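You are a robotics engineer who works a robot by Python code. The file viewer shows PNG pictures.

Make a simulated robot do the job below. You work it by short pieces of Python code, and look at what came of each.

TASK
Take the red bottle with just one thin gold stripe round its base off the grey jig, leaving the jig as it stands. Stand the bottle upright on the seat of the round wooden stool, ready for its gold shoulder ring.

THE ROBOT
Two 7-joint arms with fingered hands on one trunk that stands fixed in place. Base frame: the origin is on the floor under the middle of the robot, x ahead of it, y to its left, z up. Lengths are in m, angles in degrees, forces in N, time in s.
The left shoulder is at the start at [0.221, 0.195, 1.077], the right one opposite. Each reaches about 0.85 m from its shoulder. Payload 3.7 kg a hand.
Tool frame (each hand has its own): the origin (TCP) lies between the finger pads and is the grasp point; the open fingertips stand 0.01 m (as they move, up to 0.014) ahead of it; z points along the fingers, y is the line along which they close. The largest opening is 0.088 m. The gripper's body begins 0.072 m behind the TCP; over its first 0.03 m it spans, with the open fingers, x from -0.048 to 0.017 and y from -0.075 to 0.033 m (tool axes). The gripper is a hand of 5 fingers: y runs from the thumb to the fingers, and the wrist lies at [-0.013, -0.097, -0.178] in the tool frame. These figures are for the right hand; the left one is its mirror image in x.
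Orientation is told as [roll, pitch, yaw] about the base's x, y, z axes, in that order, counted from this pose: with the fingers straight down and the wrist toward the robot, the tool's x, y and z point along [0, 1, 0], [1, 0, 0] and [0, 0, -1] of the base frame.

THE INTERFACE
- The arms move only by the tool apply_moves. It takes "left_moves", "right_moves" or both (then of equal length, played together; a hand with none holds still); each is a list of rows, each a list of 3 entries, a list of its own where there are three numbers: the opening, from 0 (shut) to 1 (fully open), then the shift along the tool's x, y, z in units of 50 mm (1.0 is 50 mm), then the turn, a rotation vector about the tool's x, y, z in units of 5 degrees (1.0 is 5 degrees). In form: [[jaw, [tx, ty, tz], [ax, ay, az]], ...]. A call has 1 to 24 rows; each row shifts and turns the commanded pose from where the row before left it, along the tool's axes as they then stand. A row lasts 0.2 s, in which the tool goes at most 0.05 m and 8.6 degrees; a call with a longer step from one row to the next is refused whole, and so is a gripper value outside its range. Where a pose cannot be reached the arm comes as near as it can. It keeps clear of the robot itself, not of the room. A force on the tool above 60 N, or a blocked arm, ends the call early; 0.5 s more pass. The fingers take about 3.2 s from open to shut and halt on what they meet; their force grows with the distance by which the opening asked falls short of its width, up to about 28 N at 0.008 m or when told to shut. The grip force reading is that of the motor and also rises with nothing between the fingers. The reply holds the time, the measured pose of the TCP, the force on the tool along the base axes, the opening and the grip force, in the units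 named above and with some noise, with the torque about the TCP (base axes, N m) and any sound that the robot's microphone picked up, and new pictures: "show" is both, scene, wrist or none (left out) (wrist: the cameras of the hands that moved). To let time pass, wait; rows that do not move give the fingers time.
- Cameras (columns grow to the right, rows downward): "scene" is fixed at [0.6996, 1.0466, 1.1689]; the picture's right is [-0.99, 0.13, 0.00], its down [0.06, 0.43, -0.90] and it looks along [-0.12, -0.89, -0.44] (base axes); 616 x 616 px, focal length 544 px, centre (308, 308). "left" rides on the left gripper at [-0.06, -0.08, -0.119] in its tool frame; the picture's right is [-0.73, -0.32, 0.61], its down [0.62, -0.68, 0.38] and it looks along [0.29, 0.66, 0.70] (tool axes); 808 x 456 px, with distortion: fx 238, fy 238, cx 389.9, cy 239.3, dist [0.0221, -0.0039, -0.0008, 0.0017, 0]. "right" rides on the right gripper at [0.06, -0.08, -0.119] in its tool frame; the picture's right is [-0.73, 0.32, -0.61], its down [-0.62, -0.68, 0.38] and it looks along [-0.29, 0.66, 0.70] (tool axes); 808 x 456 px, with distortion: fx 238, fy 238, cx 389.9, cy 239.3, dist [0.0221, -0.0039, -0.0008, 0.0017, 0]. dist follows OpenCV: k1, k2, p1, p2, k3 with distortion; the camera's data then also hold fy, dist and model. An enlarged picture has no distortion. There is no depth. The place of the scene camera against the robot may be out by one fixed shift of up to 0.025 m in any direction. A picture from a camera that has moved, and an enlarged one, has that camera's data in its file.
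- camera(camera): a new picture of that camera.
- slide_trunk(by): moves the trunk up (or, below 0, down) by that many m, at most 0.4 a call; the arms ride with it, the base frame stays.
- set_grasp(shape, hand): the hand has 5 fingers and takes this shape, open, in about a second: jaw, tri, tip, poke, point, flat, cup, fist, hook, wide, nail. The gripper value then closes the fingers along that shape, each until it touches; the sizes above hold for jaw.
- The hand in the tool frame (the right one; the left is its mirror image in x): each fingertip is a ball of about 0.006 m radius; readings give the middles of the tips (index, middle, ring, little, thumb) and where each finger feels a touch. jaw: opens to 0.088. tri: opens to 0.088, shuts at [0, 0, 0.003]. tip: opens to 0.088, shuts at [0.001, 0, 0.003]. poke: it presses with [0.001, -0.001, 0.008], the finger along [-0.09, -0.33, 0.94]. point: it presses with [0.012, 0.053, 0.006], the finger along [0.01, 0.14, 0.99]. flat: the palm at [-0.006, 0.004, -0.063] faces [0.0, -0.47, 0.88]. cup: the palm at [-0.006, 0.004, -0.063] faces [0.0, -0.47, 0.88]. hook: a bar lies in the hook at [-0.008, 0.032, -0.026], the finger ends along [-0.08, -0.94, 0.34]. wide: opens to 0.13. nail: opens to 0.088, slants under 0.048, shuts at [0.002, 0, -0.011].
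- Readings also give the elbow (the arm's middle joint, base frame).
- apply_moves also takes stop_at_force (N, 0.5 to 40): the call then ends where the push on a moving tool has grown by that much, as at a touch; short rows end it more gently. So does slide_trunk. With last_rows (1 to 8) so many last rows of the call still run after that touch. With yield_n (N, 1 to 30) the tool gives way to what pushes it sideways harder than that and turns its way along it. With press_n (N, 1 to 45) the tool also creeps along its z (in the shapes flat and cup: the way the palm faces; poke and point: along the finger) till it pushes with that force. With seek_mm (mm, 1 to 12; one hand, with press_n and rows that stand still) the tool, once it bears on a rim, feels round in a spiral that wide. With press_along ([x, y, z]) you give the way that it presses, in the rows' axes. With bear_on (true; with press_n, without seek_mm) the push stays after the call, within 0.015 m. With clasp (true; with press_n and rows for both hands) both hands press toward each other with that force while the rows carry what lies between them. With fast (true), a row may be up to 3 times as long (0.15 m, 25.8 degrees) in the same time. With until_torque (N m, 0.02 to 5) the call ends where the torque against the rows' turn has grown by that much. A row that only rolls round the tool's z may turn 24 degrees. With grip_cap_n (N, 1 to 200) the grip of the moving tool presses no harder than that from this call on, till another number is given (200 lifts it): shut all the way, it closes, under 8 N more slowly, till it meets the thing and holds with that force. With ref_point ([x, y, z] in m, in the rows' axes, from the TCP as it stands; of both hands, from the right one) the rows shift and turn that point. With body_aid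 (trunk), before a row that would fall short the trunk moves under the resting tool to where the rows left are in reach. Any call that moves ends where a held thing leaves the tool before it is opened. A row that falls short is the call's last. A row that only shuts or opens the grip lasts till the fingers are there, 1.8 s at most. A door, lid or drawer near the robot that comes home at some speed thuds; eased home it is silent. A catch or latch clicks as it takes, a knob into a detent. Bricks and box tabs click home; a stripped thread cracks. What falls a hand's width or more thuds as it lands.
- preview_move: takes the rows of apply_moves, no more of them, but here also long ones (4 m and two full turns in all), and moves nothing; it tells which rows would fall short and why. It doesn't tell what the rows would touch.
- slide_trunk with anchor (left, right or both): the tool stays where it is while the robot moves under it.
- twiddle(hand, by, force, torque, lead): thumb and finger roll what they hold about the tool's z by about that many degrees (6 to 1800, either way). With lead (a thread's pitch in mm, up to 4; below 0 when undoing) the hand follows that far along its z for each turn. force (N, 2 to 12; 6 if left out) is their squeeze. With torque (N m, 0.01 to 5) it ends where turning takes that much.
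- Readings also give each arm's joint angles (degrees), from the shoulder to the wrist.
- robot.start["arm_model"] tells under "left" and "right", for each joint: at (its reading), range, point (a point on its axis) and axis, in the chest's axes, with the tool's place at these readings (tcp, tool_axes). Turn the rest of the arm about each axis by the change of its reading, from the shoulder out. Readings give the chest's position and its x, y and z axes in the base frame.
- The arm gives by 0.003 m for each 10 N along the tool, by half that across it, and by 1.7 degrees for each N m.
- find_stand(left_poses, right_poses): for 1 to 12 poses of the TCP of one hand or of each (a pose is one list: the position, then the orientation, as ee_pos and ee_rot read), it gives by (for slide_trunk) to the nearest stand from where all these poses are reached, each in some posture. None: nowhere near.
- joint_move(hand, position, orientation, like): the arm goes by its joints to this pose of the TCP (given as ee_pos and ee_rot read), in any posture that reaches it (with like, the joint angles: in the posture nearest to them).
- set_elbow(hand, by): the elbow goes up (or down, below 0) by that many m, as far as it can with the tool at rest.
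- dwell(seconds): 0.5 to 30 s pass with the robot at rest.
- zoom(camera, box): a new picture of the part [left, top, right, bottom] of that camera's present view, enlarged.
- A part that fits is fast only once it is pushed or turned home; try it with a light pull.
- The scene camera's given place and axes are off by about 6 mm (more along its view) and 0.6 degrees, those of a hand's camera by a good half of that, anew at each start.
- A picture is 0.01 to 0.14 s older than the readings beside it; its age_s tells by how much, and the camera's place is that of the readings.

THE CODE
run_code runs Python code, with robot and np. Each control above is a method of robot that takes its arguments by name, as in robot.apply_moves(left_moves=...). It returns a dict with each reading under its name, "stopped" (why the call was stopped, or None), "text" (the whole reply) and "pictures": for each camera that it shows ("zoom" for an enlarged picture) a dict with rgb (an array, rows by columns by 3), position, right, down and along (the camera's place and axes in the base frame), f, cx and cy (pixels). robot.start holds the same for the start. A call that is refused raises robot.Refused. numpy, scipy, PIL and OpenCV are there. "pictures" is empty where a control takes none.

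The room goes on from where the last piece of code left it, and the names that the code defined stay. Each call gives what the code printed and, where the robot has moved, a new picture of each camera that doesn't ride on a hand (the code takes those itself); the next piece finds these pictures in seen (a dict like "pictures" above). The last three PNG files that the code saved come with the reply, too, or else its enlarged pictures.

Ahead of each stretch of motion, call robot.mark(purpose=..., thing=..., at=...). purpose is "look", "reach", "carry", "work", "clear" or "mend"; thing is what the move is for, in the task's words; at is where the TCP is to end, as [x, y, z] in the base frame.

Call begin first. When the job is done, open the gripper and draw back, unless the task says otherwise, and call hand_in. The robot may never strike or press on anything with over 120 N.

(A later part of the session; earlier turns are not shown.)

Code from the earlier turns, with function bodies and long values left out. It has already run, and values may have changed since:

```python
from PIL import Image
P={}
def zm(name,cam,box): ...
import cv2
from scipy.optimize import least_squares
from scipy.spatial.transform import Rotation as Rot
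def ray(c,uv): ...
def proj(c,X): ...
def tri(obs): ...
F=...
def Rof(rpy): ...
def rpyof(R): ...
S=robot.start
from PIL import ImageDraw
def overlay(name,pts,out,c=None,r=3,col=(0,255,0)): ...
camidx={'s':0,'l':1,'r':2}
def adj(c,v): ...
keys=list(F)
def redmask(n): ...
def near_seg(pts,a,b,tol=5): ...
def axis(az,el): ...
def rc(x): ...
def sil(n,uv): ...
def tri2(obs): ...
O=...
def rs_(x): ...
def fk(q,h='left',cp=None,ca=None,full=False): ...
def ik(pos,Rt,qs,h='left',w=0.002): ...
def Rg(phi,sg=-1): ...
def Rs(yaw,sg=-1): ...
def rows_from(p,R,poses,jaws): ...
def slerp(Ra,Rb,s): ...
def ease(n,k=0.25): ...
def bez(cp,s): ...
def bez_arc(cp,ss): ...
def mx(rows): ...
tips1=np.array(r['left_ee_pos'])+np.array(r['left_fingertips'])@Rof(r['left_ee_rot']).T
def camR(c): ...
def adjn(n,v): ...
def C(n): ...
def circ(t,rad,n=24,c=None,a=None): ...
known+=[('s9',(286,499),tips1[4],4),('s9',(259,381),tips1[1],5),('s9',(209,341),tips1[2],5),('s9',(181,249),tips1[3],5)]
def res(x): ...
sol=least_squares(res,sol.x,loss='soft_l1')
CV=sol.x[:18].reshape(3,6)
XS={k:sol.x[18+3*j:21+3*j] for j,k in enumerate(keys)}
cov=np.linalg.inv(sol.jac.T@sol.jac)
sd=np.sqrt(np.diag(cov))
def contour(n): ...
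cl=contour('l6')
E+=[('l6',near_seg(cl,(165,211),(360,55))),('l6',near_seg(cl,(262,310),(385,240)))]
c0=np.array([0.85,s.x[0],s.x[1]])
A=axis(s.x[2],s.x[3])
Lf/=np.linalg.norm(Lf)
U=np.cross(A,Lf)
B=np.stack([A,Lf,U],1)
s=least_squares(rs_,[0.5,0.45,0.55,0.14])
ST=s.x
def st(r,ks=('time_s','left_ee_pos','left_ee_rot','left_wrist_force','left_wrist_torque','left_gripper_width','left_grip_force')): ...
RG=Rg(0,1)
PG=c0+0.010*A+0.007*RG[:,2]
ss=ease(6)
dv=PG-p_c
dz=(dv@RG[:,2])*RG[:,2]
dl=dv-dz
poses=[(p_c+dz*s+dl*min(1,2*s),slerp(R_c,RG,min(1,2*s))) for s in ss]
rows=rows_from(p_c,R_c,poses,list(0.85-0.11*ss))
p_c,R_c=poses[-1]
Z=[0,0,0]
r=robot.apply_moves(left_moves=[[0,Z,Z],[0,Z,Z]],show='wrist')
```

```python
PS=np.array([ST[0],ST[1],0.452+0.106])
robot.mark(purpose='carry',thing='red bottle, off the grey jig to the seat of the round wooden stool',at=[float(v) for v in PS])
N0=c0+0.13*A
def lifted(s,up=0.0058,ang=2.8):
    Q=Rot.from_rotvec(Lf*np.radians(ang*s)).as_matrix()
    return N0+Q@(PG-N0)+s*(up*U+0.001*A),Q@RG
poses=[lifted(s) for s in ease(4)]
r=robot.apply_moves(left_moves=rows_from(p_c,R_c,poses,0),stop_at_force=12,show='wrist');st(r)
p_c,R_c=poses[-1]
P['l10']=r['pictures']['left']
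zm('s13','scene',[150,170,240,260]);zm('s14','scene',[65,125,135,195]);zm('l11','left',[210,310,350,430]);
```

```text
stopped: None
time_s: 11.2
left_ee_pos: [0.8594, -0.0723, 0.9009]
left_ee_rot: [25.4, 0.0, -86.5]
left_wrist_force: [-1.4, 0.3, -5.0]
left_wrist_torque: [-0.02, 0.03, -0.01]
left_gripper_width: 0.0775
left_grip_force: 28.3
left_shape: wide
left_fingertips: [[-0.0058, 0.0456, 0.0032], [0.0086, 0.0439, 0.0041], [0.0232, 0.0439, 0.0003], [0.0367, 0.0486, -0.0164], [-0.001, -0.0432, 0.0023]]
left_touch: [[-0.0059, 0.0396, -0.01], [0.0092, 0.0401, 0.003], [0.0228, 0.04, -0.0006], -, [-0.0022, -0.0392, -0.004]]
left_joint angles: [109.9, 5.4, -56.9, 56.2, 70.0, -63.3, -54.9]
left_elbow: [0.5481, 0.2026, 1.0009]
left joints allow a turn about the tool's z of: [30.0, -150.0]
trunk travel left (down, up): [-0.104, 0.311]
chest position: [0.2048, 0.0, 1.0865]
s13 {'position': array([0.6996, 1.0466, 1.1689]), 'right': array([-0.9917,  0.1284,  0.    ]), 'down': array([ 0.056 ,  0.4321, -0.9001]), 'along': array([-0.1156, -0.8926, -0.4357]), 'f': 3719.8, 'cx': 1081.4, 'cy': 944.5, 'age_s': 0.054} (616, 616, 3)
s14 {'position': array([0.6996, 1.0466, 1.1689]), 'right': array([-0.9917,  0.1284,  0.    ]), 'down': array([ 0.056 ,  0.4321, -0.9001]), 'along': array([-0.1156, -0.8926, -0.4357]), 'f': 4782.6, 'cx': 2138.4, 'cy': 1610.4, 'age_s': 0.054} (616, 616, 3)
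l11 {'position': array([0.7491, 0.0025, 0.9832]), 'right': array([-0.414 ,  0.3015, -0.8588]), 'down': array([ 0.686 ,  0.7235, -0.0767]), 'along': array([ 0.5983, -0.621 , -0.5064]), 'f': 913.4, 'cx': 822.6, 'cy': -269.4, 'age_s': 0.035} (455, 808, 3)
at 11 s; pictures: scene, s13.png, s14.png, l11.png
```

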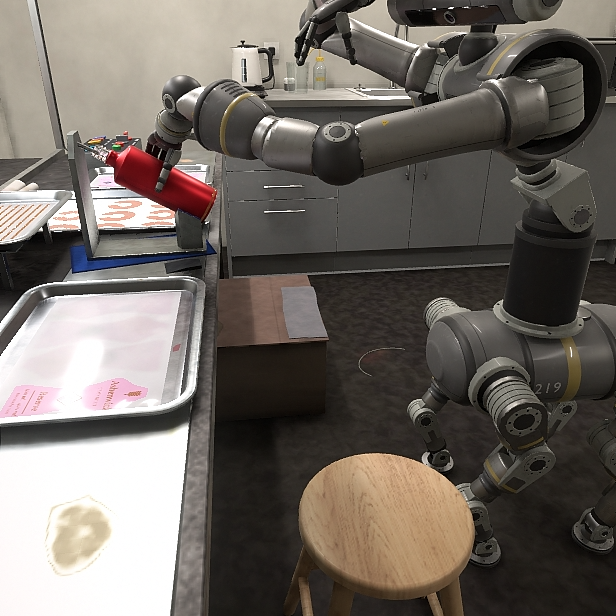

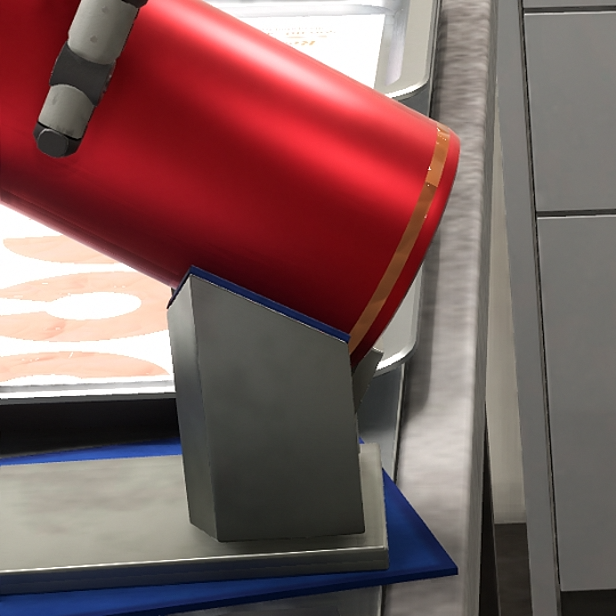

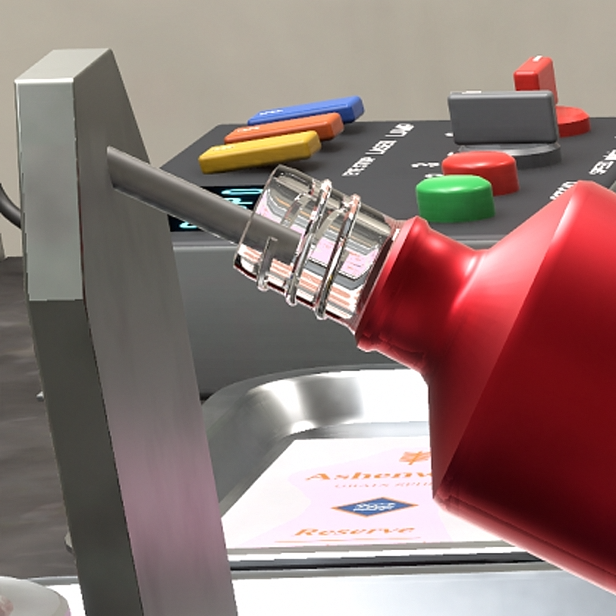

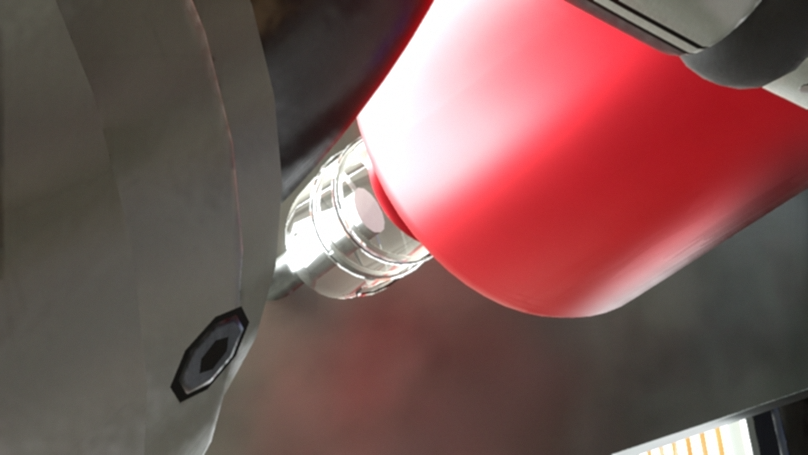

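```python
r=robot.dwell(seconds=0.6);st(r)
zm('s15','scene',[50,110,240,300]);zm('s16','scene',[80,135,125,180]);zm('r6','right',[300,110,460,270]);
for nm,n,uv in [('base top','s13',(459,136)),('shoulder top','s14',(585,180)),('mouth top','s14',(276,164)),('mouth bot','s14',(232,264)),('pin tip','s14',(298,248))]:
    print(nm,sil(n,uv))
print((tri2([('s14',(298,248)),('l11',(368,210))])[0]-c0)@B)
```

```text
stopped: None
time_s: 11.8
left_ee_pos: [0.8594, -0.0727, 0.9013]
left_ee_rot: [25.4, 0.0, -86.6]
left_wrist_force: [-0.8, -0.6, -5.4]
left_mean force: [-0.61, -0.45, -5.26]
left_wrist_torque: [-0.01, 0.02, 0.03]
left_gripper_width: 0.0777
left_grip_force: 27.5
left_shape: wide
left_fingertips: [[-0.0058, 0.0456, 0.0032], [0.0087, 0.0429, 0.004], [0.0232, 0.0439, 0.0003], [0.0367, 0.0486, -0.0164], [-0.001, -0.0432, 0.0023]]
left_touch: [[-0.0064, 0.039, -0.0101], [0.0091, 0.0405, 0.0027], [0.0237, 0.04, -0.0004], -, [-0.0014, -0.0394, -0.0036]]
left_joint angles: [109.9, 5.3, -56.8, 56.1, 70.0, -63.2, -54.9]
left_elbow: [0.5481, 0.2026, 1.0009]
trunk travel left (down, up): [-0.104, 0.311]
chest position: [0.2047, -0.0001, 1.0866]
s15 {'position': array([0.6996, 1.0466, 1.1689]), 'right': array([-0.9917,  0.1284,  0.    ]), 'down': array([ 0.056 ,  0.4321, -0.9001]), 'along': array([-0.1156, -0.8926, -0.4357]), 'f': 1762.0, 'cx': 836.5, 'cy': 641.9, 'age_s': 0.053} (616, 616, 3)
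s16 {'position': array([0.6996, 1.0466, 1.1689]), 'right': array([-0.9917,  0.1284,  0.    ]), 'down': array([ 0.056 ,  0.4321, -0.9001]), 'along': array([-0.1156, -0.8926, -0.4357]), 'f': 7439.7, 'cx': 3121.1, 'cy': 2368.2, 'age_s': 0.053} (616, 616, 3)
r6 {'position': array([ 0.4458, -0.0015,  1.2408]), 'right': array([ 0.3248, -0.7249,  0.6074]), 'down': array([-0.6799, -0.6255, -0.3829]), 'along': array([ 0.6575, -0.2886, -0.696 ]), 'f': 681.2, 'cx': 432.4, 'cy': 367.3, 'age_s': 0.055} (455, 808, 3)
base top [-0.097 -0.038]
shoulder top [ 0.0869 -0.0458]
mouth top [ 0.1458 -0.0205]
mouth bot [0.1466 0.0032]
pin tip [ 0.1356 -0.0059]
[0.1361 0.0008 0.0074]
at 12 s; pictures: scene, s15.png, s16.png, r6.png
```

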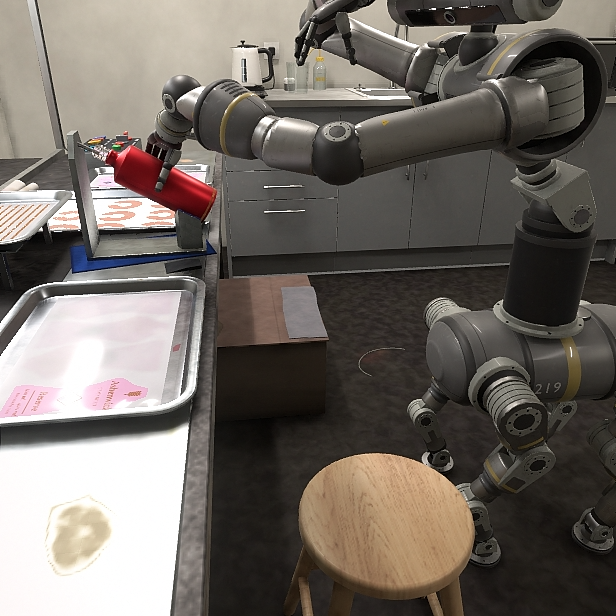

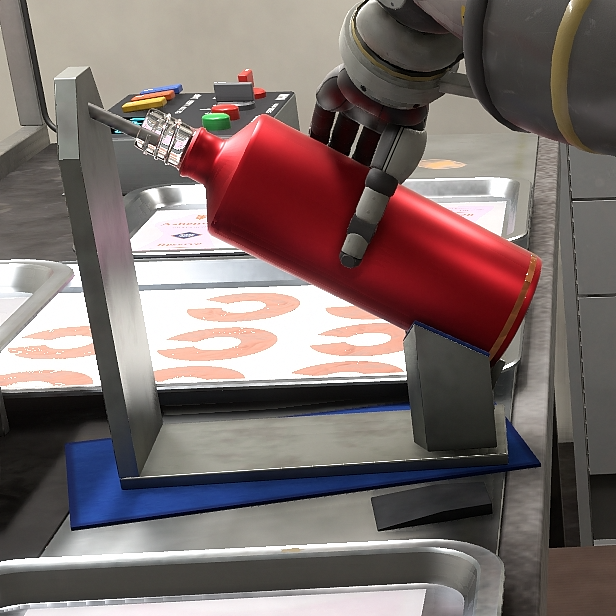

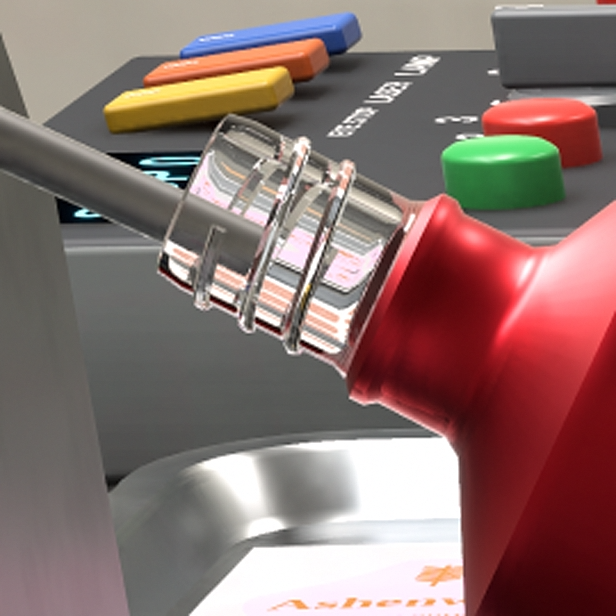

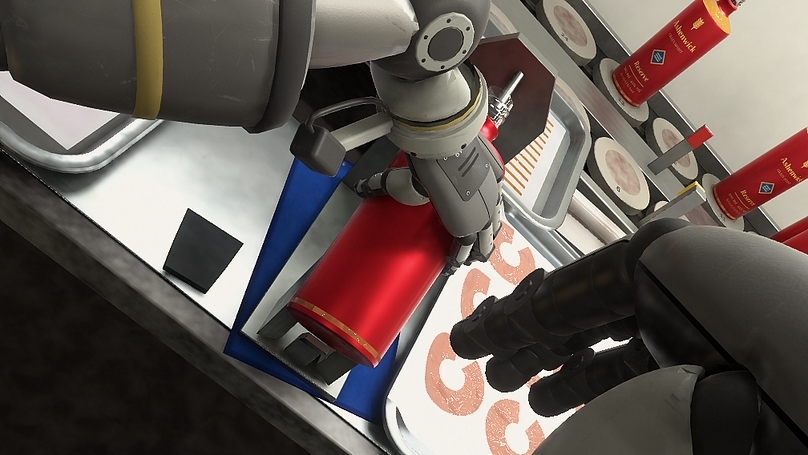

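```python
P['l12']=robot.camera(camera='left')['pictures']['left']
Rt0=Rof(S['left_ee_rot']);cl0=C('l0')
CT=dict(cl0);CT['position']=Rt0.T@(cl0['position']-np.array(S['left_ee_pos']))
for k in('right','down','along'): CT[k]=Rt0.T@cl0[k]
print(CT['position'])
def edge_pts(img,a,b,n=14,w=9):
    f=img.astype(float);red=(f[...,0]-0.5*(f[...,1]+f[...,2]))/(f.sum(2)+40)
    from scipy.ndimage import map_coordinates
    a=np.array(a,float);b=np.array(b,float);d=(b-a)/np.linalg.norm(b-a);nn=np.array([-d[1],d[0]]);out=[]
    for s in np.linspace(0,1,n):
        p=a+(b-a)*s;ts=np.arange(-w,w+.01,0.1);q=p+np.outer(ts,nn)
        v=map_coordinates(red,[q[:,1],q[:,0]],order=1);g=np.abs(np.gradient(v))**2
        i=np.argmax(np.convolve(g,np.ones(15),'same'));sl=slice(max(0,i-20),i+21)
        out.append(p+nn*(g[sl]@ts[sl])/g[sl].sum())
    return np.array(out)
def inhand(n,segs=(((378,203),(470,117)),((435,321),(492,284))),w=9,show=False):
    pts=np.vstack([edge_pts(P[n]['rgb'],a,b,w=w) for a,b in segs]);rs=[ray(CT,p) for p in pts]
    def f(x):
        c=np.array([0,x[0],x[1]]);a=np.array([1,x[2],x[3]]);r=[]
        for o,d in rs:
            nn=np.cross(a,d);nn/=np.linalg.norm(nn);r.append(abs((c-o)@nn)-0.0385)
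        return np.array(r)*1000
    s=least_squares(f,[0,-0.005,0,0],loss='soft_l1',f_scale=0.2)
    print(n,'y,z mm',np.round(s.x[:2]*1000,1),'tilt deg',np.round(np.degrees(np.arctan(s.x[2:])),1),round(np.std(s.fun),2))
    if show:
        im=Image.fromarray(P[n]['rgb']).copy();d=ImageDraw.Draw(im)
        for u,v in pts: d.ellipse([u-1,v-1,u+1,v+1],outline=(0,255,0))
        im.save('ih_'+n+'.png')
    return s.x
for n in('l8','l9','l10','l12'): inhand(n,show=n in('l9','l12'))
```

```text
[-0.0598 -0.0835 -0.124 ]
l8 y,z mm [ 2.8 -7.9] tilt deg [0.7 0.2] 0.13
l9 y,z mm [ 2.8 -7.2] tilt deg [0.4 0.2] 0.14
l10 y,z mm [5.1 5.2] tilt deg [ 6.  13.3] 1.8
l12 y,z mm [5.5 6.9] tilt deg [ 7.  15.3] 1.69
at 12 s; pictures: ih_l9.png, ih_l12.png
```

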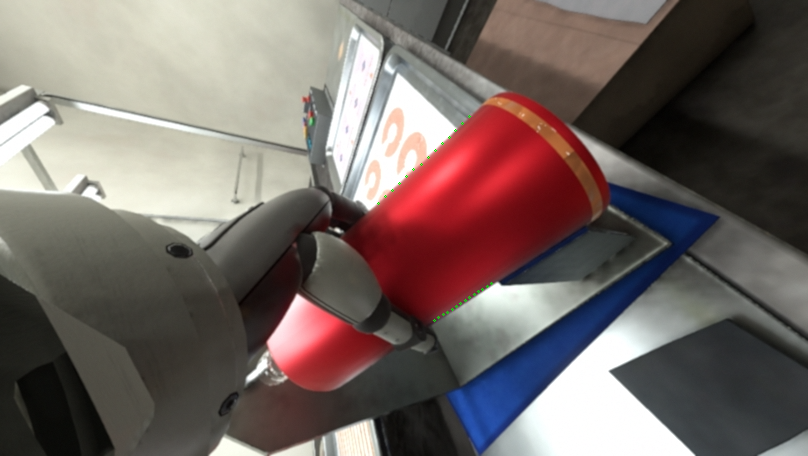

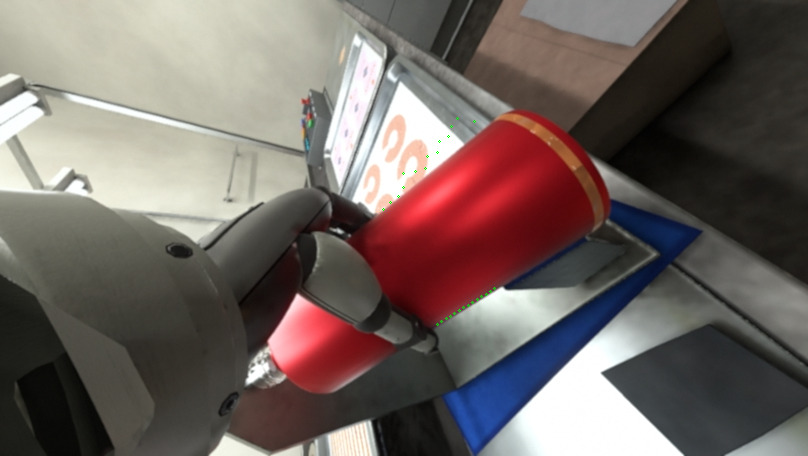

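```python
SEG=(((382,209),(485,127)),((440,324),(497,289)))
for n in('l10','l12'): inhand(n,SEG,w=6,show=(n=='l12'))
zm('l13','left',[330,270,480,390]);zm('r7','right',[355,165,425,225]);
```

```text
l10 y,z mm [ 2.5 -2.2] tilt deg [-0.5 -4.5] 0.11
l12 y,z mm [ 2.2 -2.1] tilt deg [-0.5 -4.9] 0.12
l13 {'position': array([0.7491, 0.0022, 0.9835]), 'right': array([-0.4144,  0.3005, -0.859 ]), 'down': array([ 0.6858,  0.7236, -0.0778]), 'along': array([ 0.5983, -0.6214, -0.5059]), 'f': 910.3, 'cx': 347.0, 'cy': -117.1, 'age_s': 0.033} (455, 808, 3)
r7 {'position': array([ 0.4458, -0.0015,  1.2408]), 'right': array([ 0.3248, -0.7249,  0.6074]), 'down': array([-0.6799, -0.6255, -0.3829]), 'along': array([ 0.6575, -0.2886, -0.696 ]), 'f': 1811.7, 'cx': 403.3, 'cy': 564.1, 'age_s': 0.055} (455, 808, 3)
at 12 s; pictures: ih_l12.png, l13.png, r7.png
```

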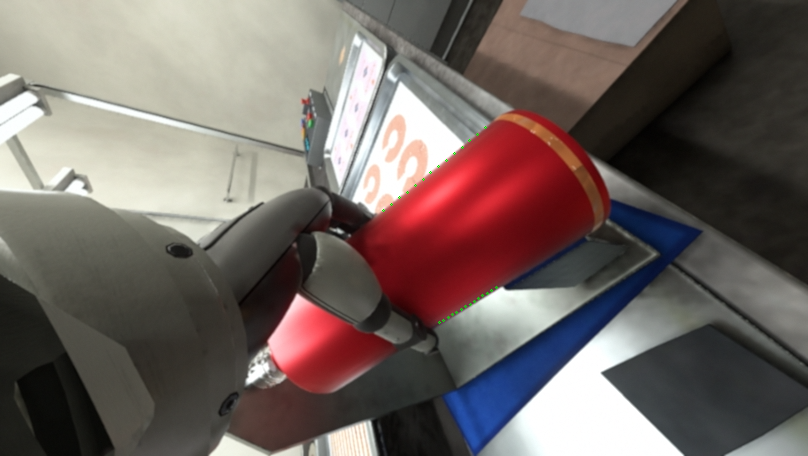

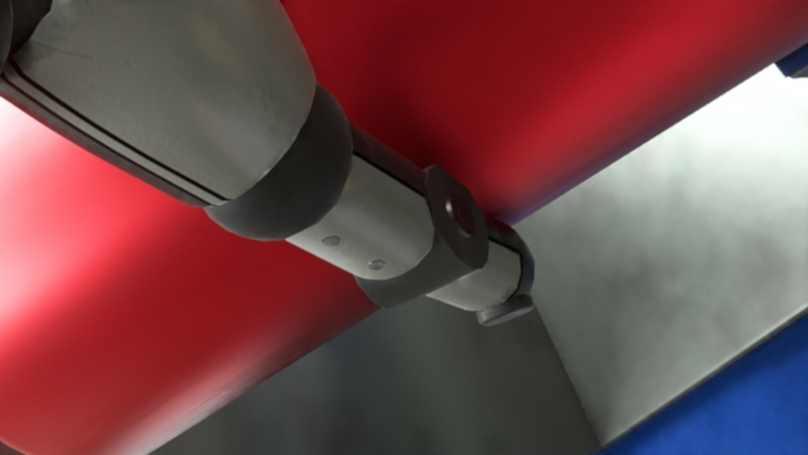

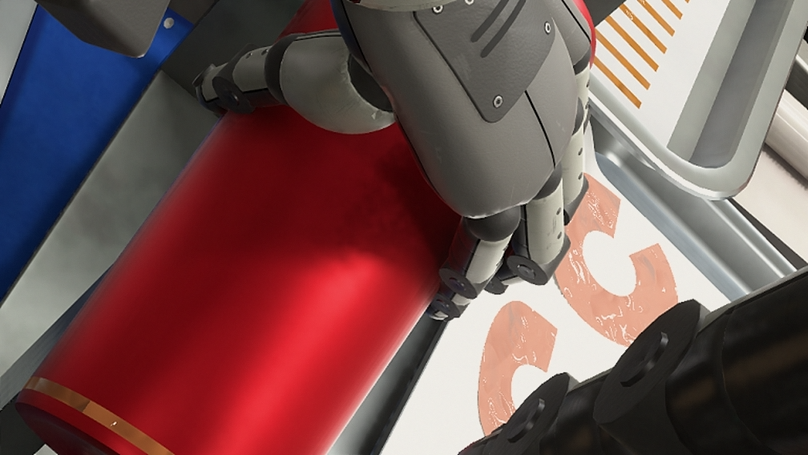

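```python
r=robot.dwell(seconds=1.0);print(r['left_mean force'],r['left_wrist_torque'],r['left_ee_pos']);F1=np.array(r['left_mean force'])
poses=[(p_c+0.003*s*U,R_c) for s in(0.33,0.67,1,1,1,1,1,1)]
r=robot.apply_moves(left_moves=rows_from(p_c,R_c,poses,0),stop_at_force=6,show='wrist');st(r)
p_c,R_c=poses[-1]
P['l14']=r['pictures']['left'];inhand('l14',SEG,w=7)
zm('s17','scene',[150,170,240,260]);zm('s18','scene',[65,125,135,195]);zm('r8','right',[320,205,390,255]);
```

```text
[-0.24, -0.67, -4.96] [-0.04, 0.02, 0.06] [0.8593, -0.0728, 0.9012]
stopped: None
time_s: 14.6
left_ee_pos: [0.858, -0.0719, 0.9042]
left_ee_rot: [25.3, 0.0, -86.7]
left_wrist_force: [0.6, 0.2, -6.9]
left_mean force: [0.37, -0.45, -6.63]
left_wrist_torque: [-0.01, 0.06, 0.01]
left_gripper_width: 0.0771
left_grip_force: 27.8
left_shape: wide
left_fingertips: [[-0.0052, 0.0434, 0.0035], [0.0087, 0.0429, 0.004], [0.0232, 0.0439, 0.0003], [0.0367, 0.0486, -0.0164], [0.001, -0.0438, 0.0031]]
left_touch: [[-0.0053, 0.0386, -0.0097], [0.0092, 0.039, 0.0028], [0.0226, 0.0392, 0.0005], -, [0.0009, -0.0391, -0.0037]]
left_joint angles: [110.0, 5.4, -56.8, 56.4, 70.0, -63.5, -54.6]
left_elbow: [0.5449, 0.201, 1.0039]
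left joints allow a turn about the tool's z of: [30.0, -150.0]
trunk travel left (down, up): [-0.104, 0.311]
chest position: [0.2049, -0.0001, 1.0865]
l14 y,z mm [ 2. -2.] tilt deg [ 0.5 -4.3] 0.12
s17 {'position': array([0.6996, 1.0466, 1.1689]), 'right': array([-0.9917,  0.1284,  0.    ]), 'down': array([ 0.056 ,  0.4321, -0.9001]), 'along': array([-0.1156, -0.8926, -0.4357]), 'f': 3719.8, 'cx': 1081.4, 'cy': 944.5, 'age_s': 0.047} (616, 616, 3)
s18 {'position': array([0.6996, 1.0466, 1.1689]), 'right': array([-0.9917,  0.1284,  0.    ]), 'down': array([ 0.056 ,  0.4321, -0.9001]), 'along': array([-0.1156, -0.8926, -0.4357]), 'f': 4782.6, 'cx': 2138.4, 'cy': 1610.4, 'age_s': 0.047} (616, 616, 3)
r8 {'position': array([ 0.4466, -0.001 ,  1.2413]), 'right': array([ 0.3234, -0.7255,  0.6075]), 'down': array([-0.6811, -0.6242, -0.3829]), 'along': array([ 0.6569, -0.2899, -0.6959]), 'f': 2168.7, 'cx': 722.0, 'cy': 312.0, 'age_s': 0.049} (455, 808, 3)
at 15 s; pictures: scene, s17.png, s18.png, r8.png
```

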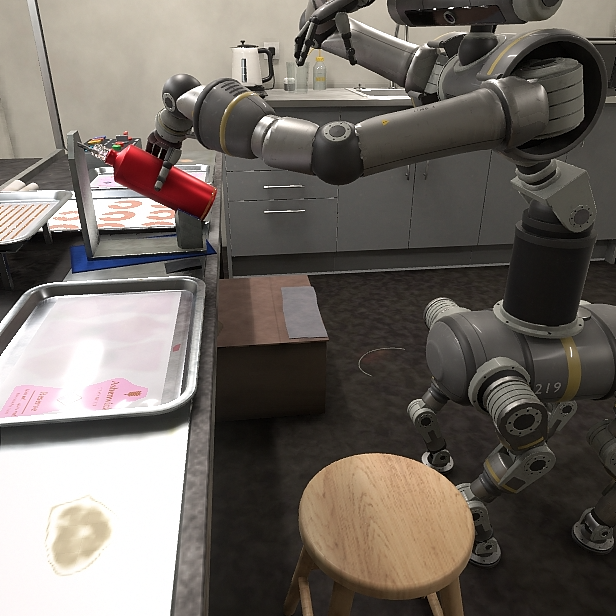

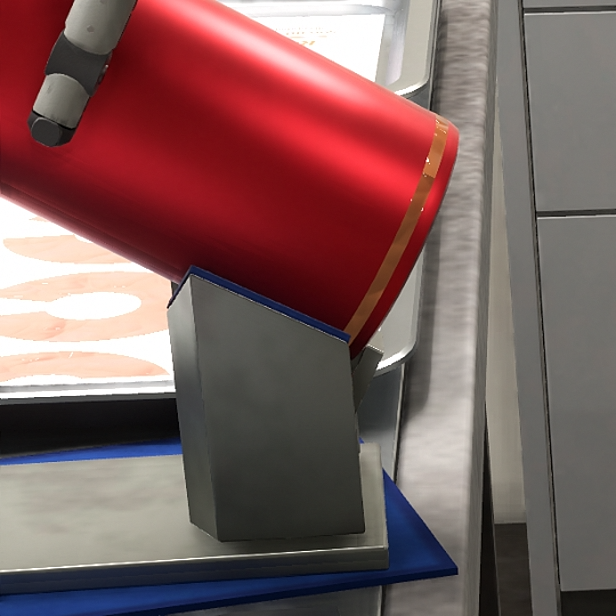

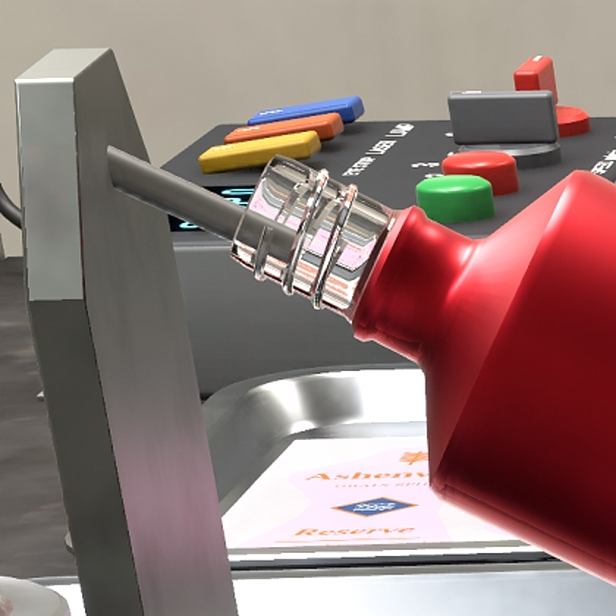

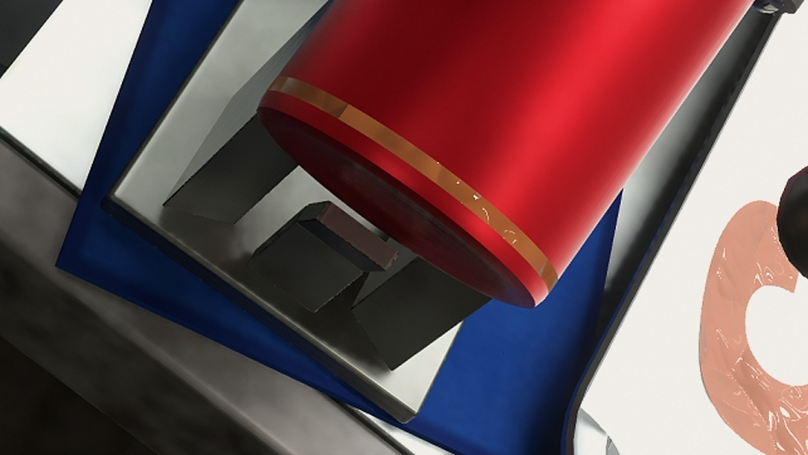

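```python
print(sil('s17',(458,124)),sil('s18',(272,155)),sil('s18',(230,255)))
pv_=c0+0.064*A+0.008*U
def rot_about(p,R,piv,ax,deg):
    Q=Rot.from_rotvec(ax*np.radians(deg)).as_matrix();return piv+Q@(p-piv),Q@R
poses=[rot_about(p_c,R_c,pv_,Lf,3.8*s) for s in ease(5)];poses+=[poses[-1]]*3
r=robot.apply_moves(left_moves=rows_from(p_c,R_c,poses,0),stop_at_force=6,show='wrist');st(r)
p_c,R_c=poses[-1]
P['l15']=r['pictures']['left'];inhand('l15',SEG,w=9)
zm('s19','scene',[150,170,240,260]);zm('s20','scene',[65,125,135,195]);zm('r9','right',[320,205,390,255]);
```

```text
[-0.0953 -0.0412] [ 0.1472 -0.0219] [0.1476 0.0016]
stopped: None
time_s: 16.4
left_ee_pos: [0.8576, -0.072, 0.9047]
left_ee_rot: [21.6, 0.0, -86.7]
left_wrist_force: [0.3, -0.5, -6.5]
left_mean force: [0.66, 0.07, -6.5]
left_wrist_torque: [0.01, -0.04, 0.0]
left_gripper_width: 0.0773
left_grip_force: 27.8
left_shape: wide
left_fingertips: [[-0.0052, 0.0434, 0.0035], [0.0087, 0.0429, 0.004], [0.0232, 0.0439, 0.0003], [0.0367, 0.0486, -0.0164], [0.001, -0.0438, 0.0031]]
left_touch: [[-0.0062, 0.0394, 0.0006], [0.0085, 0.0397, 0.003], [0.0231, 0.0396, -0.0004], -, [0.0005, -0.0388, -0.0037]]
left_joint angles: [111.2, 3.8, -55.8, 52.3, 72.5, -66.1, -55.8]
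left_elbow: [0.5504, 0.1909, 1.0113]
left joints allow a turn about the tool's z of: [20.0, -150.0]
trunk travel left (down, up): [-0.104, 0.311]
chest position: [0.2048, -0.0001, 1.0865]
l15 y,z mm [ 2.  -1.6] tilt deg [ 0.8 -6.7] 0.15
s19 {'position': array([0.6996, 1.0466, 1.1689]), 'right': array([-0.9917,  0.1284,  0.    ]), 'down': array([ 0.056 ,  0.4321, -0.9001]), 'along': array([-0.1156, -0.8926, -0.4357]), 'f': 3719.8, 'cx': 1081.4, 'cy': 944.5, 'age_s': 0.043} (616, 616, 3)
s20 {'position': array([0.6996, 1.0466, 1.1689]), 'right': array([-0.9917,  0.1284,  0.    ]), 'down': array([ 0.056 ,  0.4321, -0.9001]), 'along': array([-0.1156, -0.8926, -0.4357]), 'f': 4782.6, 'cx': 2138.4, 'cy': 1610.4, 'age_s': 0.043} (616, 616, 3)
r9 {'position': array([ 0.4466, -0.001 ,  1.2412]), 'right': array([ 0.3235, -0.7256,  0.6074]), 'down': array([-0.6813, -0.6241, -0.3827]), 'along': array([ 0.6567, -0.2899, -0.6962]), 'f': 2168.7, 'cx': 722.0, 'cy': 312.0, 'age_s': 0.046} (455, 808, 3)
at 16 s; pictures: scene, s19.png, s20.png, r9.png
```

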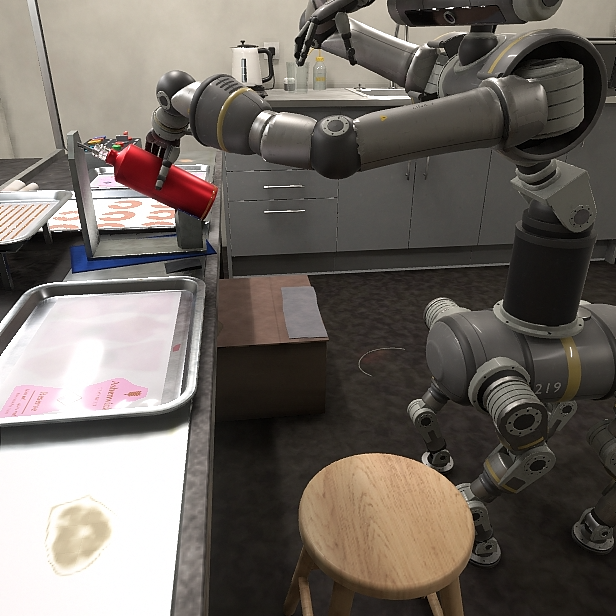

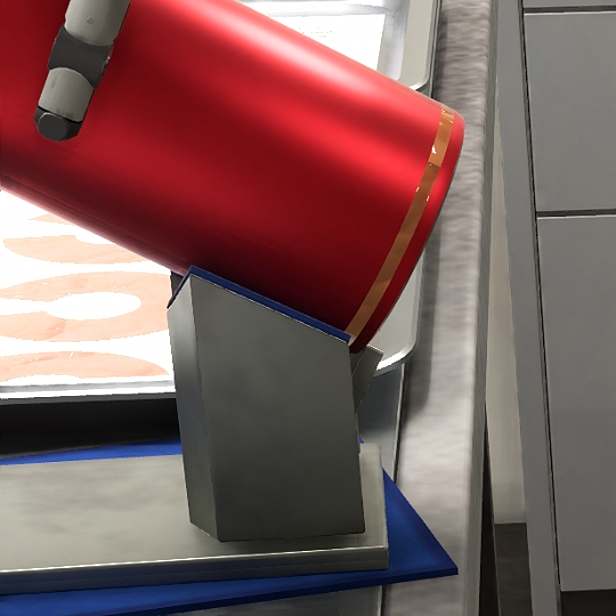

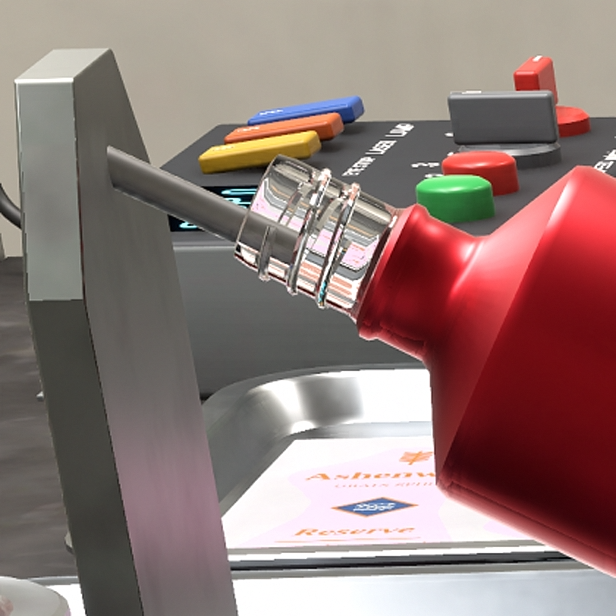

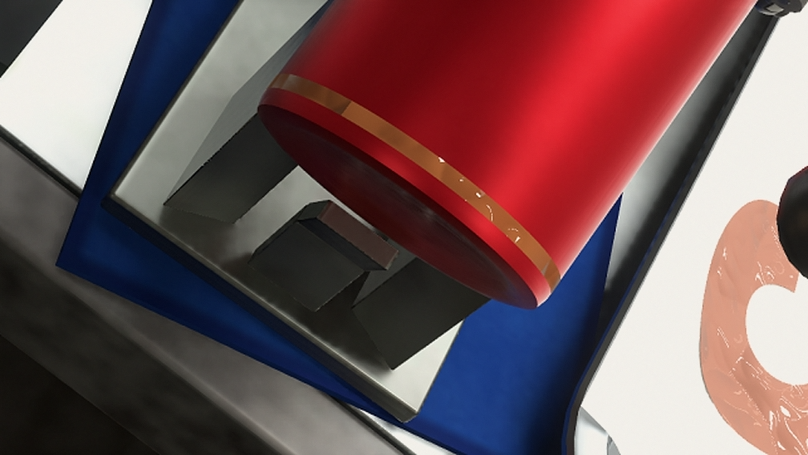

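```python
print(sil('s19',(464,116)),sil('s20',(275,154)),sil('s20',(234,254)))
Fs=[];Ms=[]
for i in range(3):
    r=robot.dwell(seconds=0.5);Fs.append(r['left_mean force']);Ms.append(r['left_wrist_torque'])
print(np.array(Fs),np.array(Ms),r['left_touch'])
P['l16']=robot.camera(camera='left')['pictures']['left'];inhand('l16',SEG,w=9)
```

```text
[-0.096  -0.0441] [ 0.1467 -0.0224] [0.1469 0.001 ]
[[-0.01 -0.2  -6.14]
 [-0.3   0.18 -5.78]
 [-0.26 -0.02 -6.3 ]] [[ 0.04 -0.05 -0.01]
 [-0.01 -0.07 -0.03]
 [-0.02 -0.06 -0.01]] [[-0.005, 0.0401, 0.0001], [0.0089, 0.0399, 0.0045], [0.0233, 0.04, -0.0002], None, [0.0002, -0.0391, -0.0035]]
l16 y,z mm [ 1.9 -1.4] tilt deg [ 0.5 -6.8] 0.15
at 18 s; pictures: scene
```

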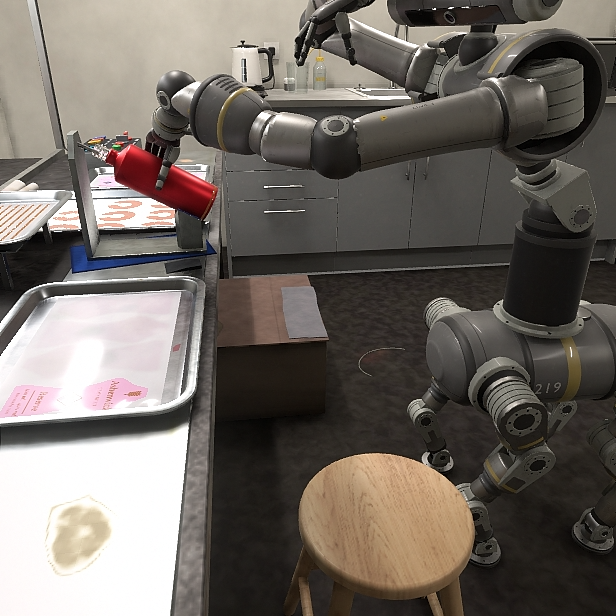

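```python
RG2=Rot.from_rotvec(Lf*np.radians(4)).as_matrix()@RG
PG2=c0-0.005*A-0.0032*U-0.0006*Lf
robot.mark(purpose='mend',thing='red bottle, grip anew at its balance point',at=[float(v) for v in PG2])
poses=[(p_c+s*(-0.0092*U+0.0007*A),R_c) for s in ease(4)]
r=robot.apply_moves(left_moves=rows_from(p_c,R_c,poses,0),stop_at_force=10);print(r['stopped'],r['left_wrist_force'],r['left_ee_pos'],poses[-1][0])
p_c,R_c=poses[-1]
zm('s21','scene',[50,110,240,300]);
if r['stopped'] is None and r['left_wrist_force'][2]>-4:
    poses=[(p_c,R_c)]+[(p_c+s*(PG2-p_c),slerp(R_c,RG2,s)) for s in ease(3)]
    r=robot.apply_moves(left_moves=rows_from(p_c,R_c,poses,0.70),show='wrist');st(r)
    p_c,R_c=poses[-1];print(PG2,rpyof(RG2))
    P['l17']=r['pictures']['left'];inhand('l17',SEG,w=9,show=True)
    zm('s22','scene',[50,110,240,300]);
```

```text
None [-0.5, -0.2, -4.5] [0.8608, -0.0736, 0.9009] [ 0.8593 -0.0728  0.8999]
s21 {'position': array([0.6996, 1.0466, 1.1689]), 'right': array([-0.9917,  0.1284,  0.    ]), 'down': array([ 0.056 ,  0.4321, -0.9001]), 'along': array([-0.1156, -0.8926, -0.4357]), 'f': 1762.0, 'cx': 836.5, 'cy': 641.9, 'age_s': 0.034} (616, 616, 3)
at 19 s; pictures: scene, s21.png
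```

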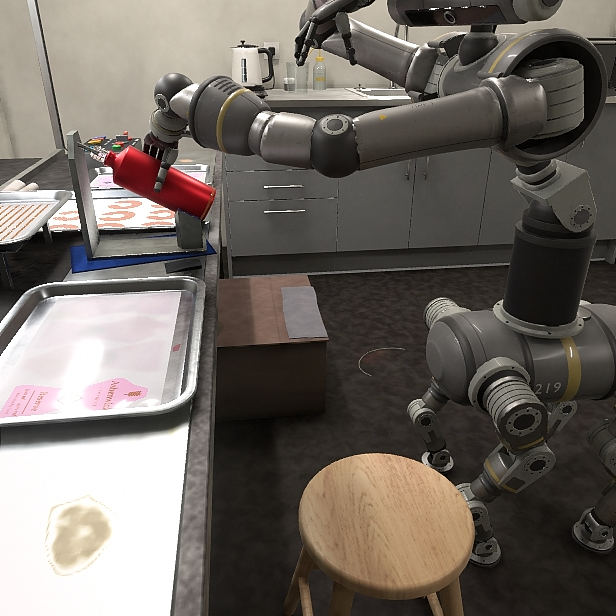

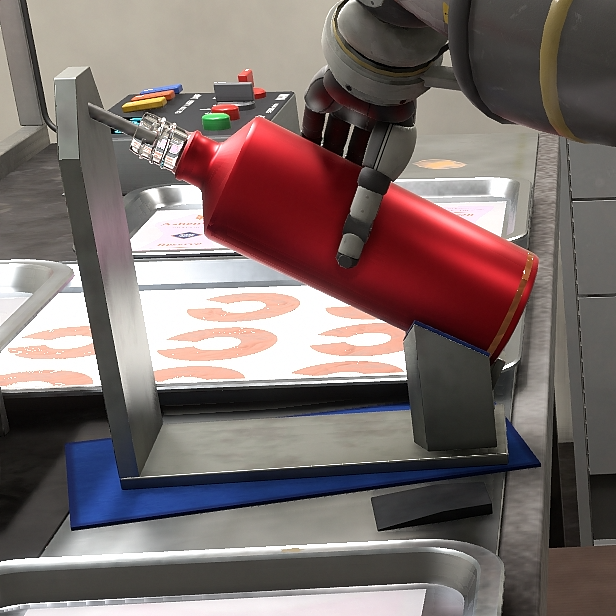

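```python
poses=[(p_c+s*(-0.0036*U-0.001*A),R_c) for s in (0.5,1)]
r=robot.apply_moves(left_moves=rows_from(p_c,R_c,poses,0),stop_at_force=8);print(r['stopped'],r['left_wrist_force'],r['left_ee_pos'],poses[-1][0])
p_c,R_c=poses[-1]
zm('s21','scene',[50,110,240,300]);
if r['stopped'] is None and (r['left_wrist_force'][2]>-4 or r['left_ee_pos'][2]<0.899):
    poses=[(p_c,R_c)]+[(p_c+s*(PG2-p_c),slerp(R_c,RG2,s)) for s in ease(3)]
    r=robot.apply_moves(left_moves=rows_from(p_c,R_c,poses,0.70),show='wrist');st(r)
    p_c,R_c=poses[-1];print(PG2,rpyof(RG2))
    P['l17']=r['pictures']['left'];inhand('l17',SEG,w=9,show=True)
    zm('s22','scene',[50,110,240,300]);
```

```text
None [-2.0, -0.8, -3.0] [0.8622, -0.0742, 0.8988] [ 0.8601 -0.0728  0.8962]
s21 {'position': array([0.6996, 1.0466, 1.1689]), 'right': array([-0.9917,  0.1284,  0.    ]), 'down': array([ 0.056 ,  0.4321, -0.9001]), 'along': array([-0.1156, -0.8926, -0.4357]), 'f': 1762.0, 'cx': 836.5, 'cy': 641.9, 'age_s': 0.05} (616, 616, 3)
stopped: None
time_s: 22.1
left_ee_pos: [0.8473, -0.0735, 0.8894]
left_ee_rot: [24.4, -0.2, -86.6]
left_wrist_force: [0.4, 0.3, 0.2]
left_wrist_torque: [0.01, 0.0, 0.0]
left_gripper_width: 0.0905
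left_grip_force: 0.1
left_shape: wide
left_fingertips: [[-0.0053, 0.0506, 0.001], [0.0089, 0.0512, 0.0035], [0.0228, 0.0516, -0.0008], [0.0354, 0.0498, -0.0174], [-0.0001, -0.0527, 0.0007]]
left_joint angles: [108.5, 6.6, -58.5, 59.1, 70.4, -62.6, -52.5]
left_elbow: [0.5426, 0.2108, 0.9929]
left joints allow a turn about the tool's z of: [30.0, -160.0]
trunk travel left (down, up): [-0.104, 0.311]
chest position: [0.205, -0.0001, 1.0881]
[ 0.8472 -0.0741  0.8874] [ 24.2491  -0.     -86.5902]
l17 y,z mm [ 3.3 -2.8] tilt deg [ 3.8 -0.3] 0.56
s22 {'position': array([0.6996, 1.0466, 1.1689]), 'right': array([-0.9917,  0.1284,  0.    ]), 'down': array([ 0.056 ,  0.4321, -0.9001]), 'along': array([-0.1156, -0.8926, -0.4357]), 'f': 1762.0, 'cx': 836.5, 'cy': 641.9, 'age_s': 0.045} (616, 616, 3)
at 22 s; pictures: scene, s21.png, ih_l17.png, s22.png
```

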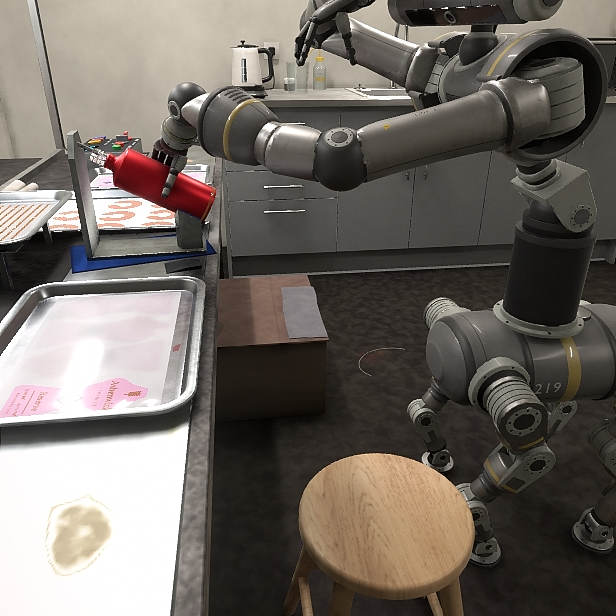

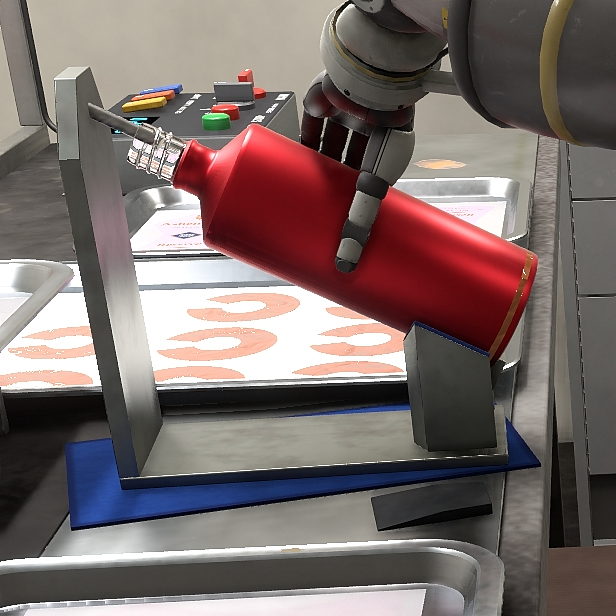

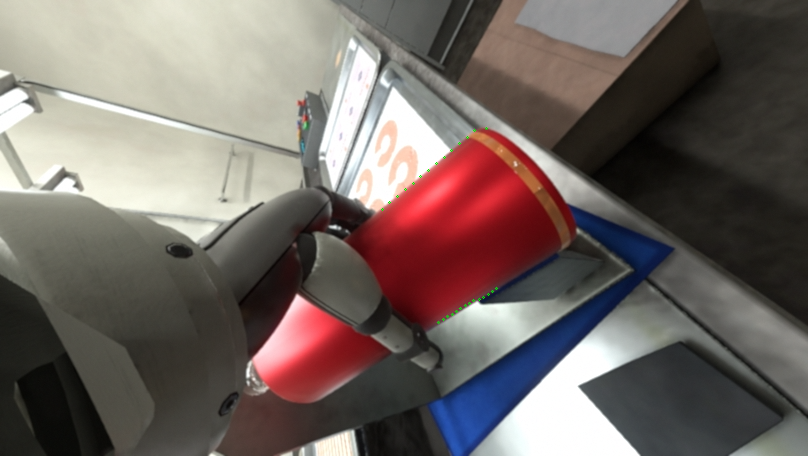

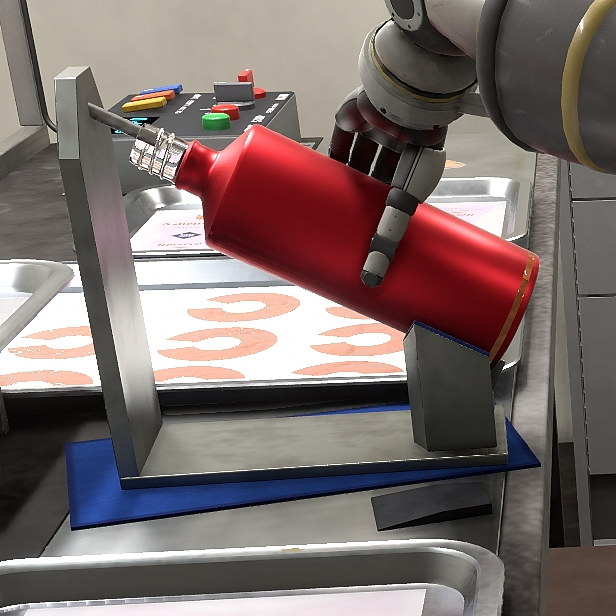

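```python
SEG=(((378,212),(452,151)),((440,324),(478,302)))
inhand('l17',SEG,w=6)
p2=p_c-0.0024*U-0.0008*A
poses=[(p2,R_c)]*3
r=robot.apply_moves(left_moves=rows_from(p_c,R_c,poses,[0.66,0,0]),show='wrist');st(r)
p_c,R_c=poses[-1]
P['l18']=r['pictures']['left'];inhand('l18',SEG,w=7,show=True)
print((np.array(r['left_ee_pos'])-c0)@B)
zm('s23','scene',[50,110,240,300]);
```

```text
l17 y,z mm [ 2.2 -3.9] tilt deg [ 0.2 -3.5] 0.09
stopped: None
time_s: 23.8
left_ee_pos: [0.8475, -0.0741, 0.887]
left_ee_rot: [24.2, -0.1, -86.8]
left_wrist_force: [0.2, -0.3, 1.7]
left_mean force: [-0.5, -0.73, 2.17]
left_wrist_torque: [0.05, 0.03, -0.15]
left_gripper_width: 0.0778
left_grip_force: 27.9
left_shape: wide
left_fingertips: [[-0.0048, 0.0474, 0.003], [0.009, 0.0434, 0.0043], [0.0236, 0.0443, 0.0015], [0.0359, 0.044, -0.014], [-0.0009, -0.0438, 0.0026]]
left_touch: [[-0.0064, 0.039, -0.0152], [0.0093, 0.0403, 0.0032], [0.0231, 0.0403, -0.0006], [0.0371, 0.036, -0.0253], [-0.0014, -0.0376, -0.0155]]
left_joint angles: [108.3, 6.6, -58.5, 58.9, 70.6, -62.6, -52.9]
left_elbow: [0.5416, 0.2074, 0.9961]
left joints allow a turn about the tool's z of: [30.0, -160.0]
trunk travel left (down, up): [-0.104, 0.311]
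chest position: [0.2048, 0.0, 1.0882]
l18 y,z mm [ 2.3 -5.4] tilt deg [ 0.2 -3.6] 0.23
[-0.0049 -0.0006 -0.0037]
s23 {'position': array([0.6996, 1.0466, 1.1689]), 'right': array([-0.9917,  0.1284,  0.    ]), 'down': array([ 0.056 ,  0.4321, -0.9001]), 'along': array([-0.1156, -0.8926, -0.4357]), 'f': 1762.0, 'cx': 836.5, 'cy': 641.9, 'age_s': 0.042} (616, 616, 3)
at 24 s; pictures: scene, ih_l18.png, s23.png
```

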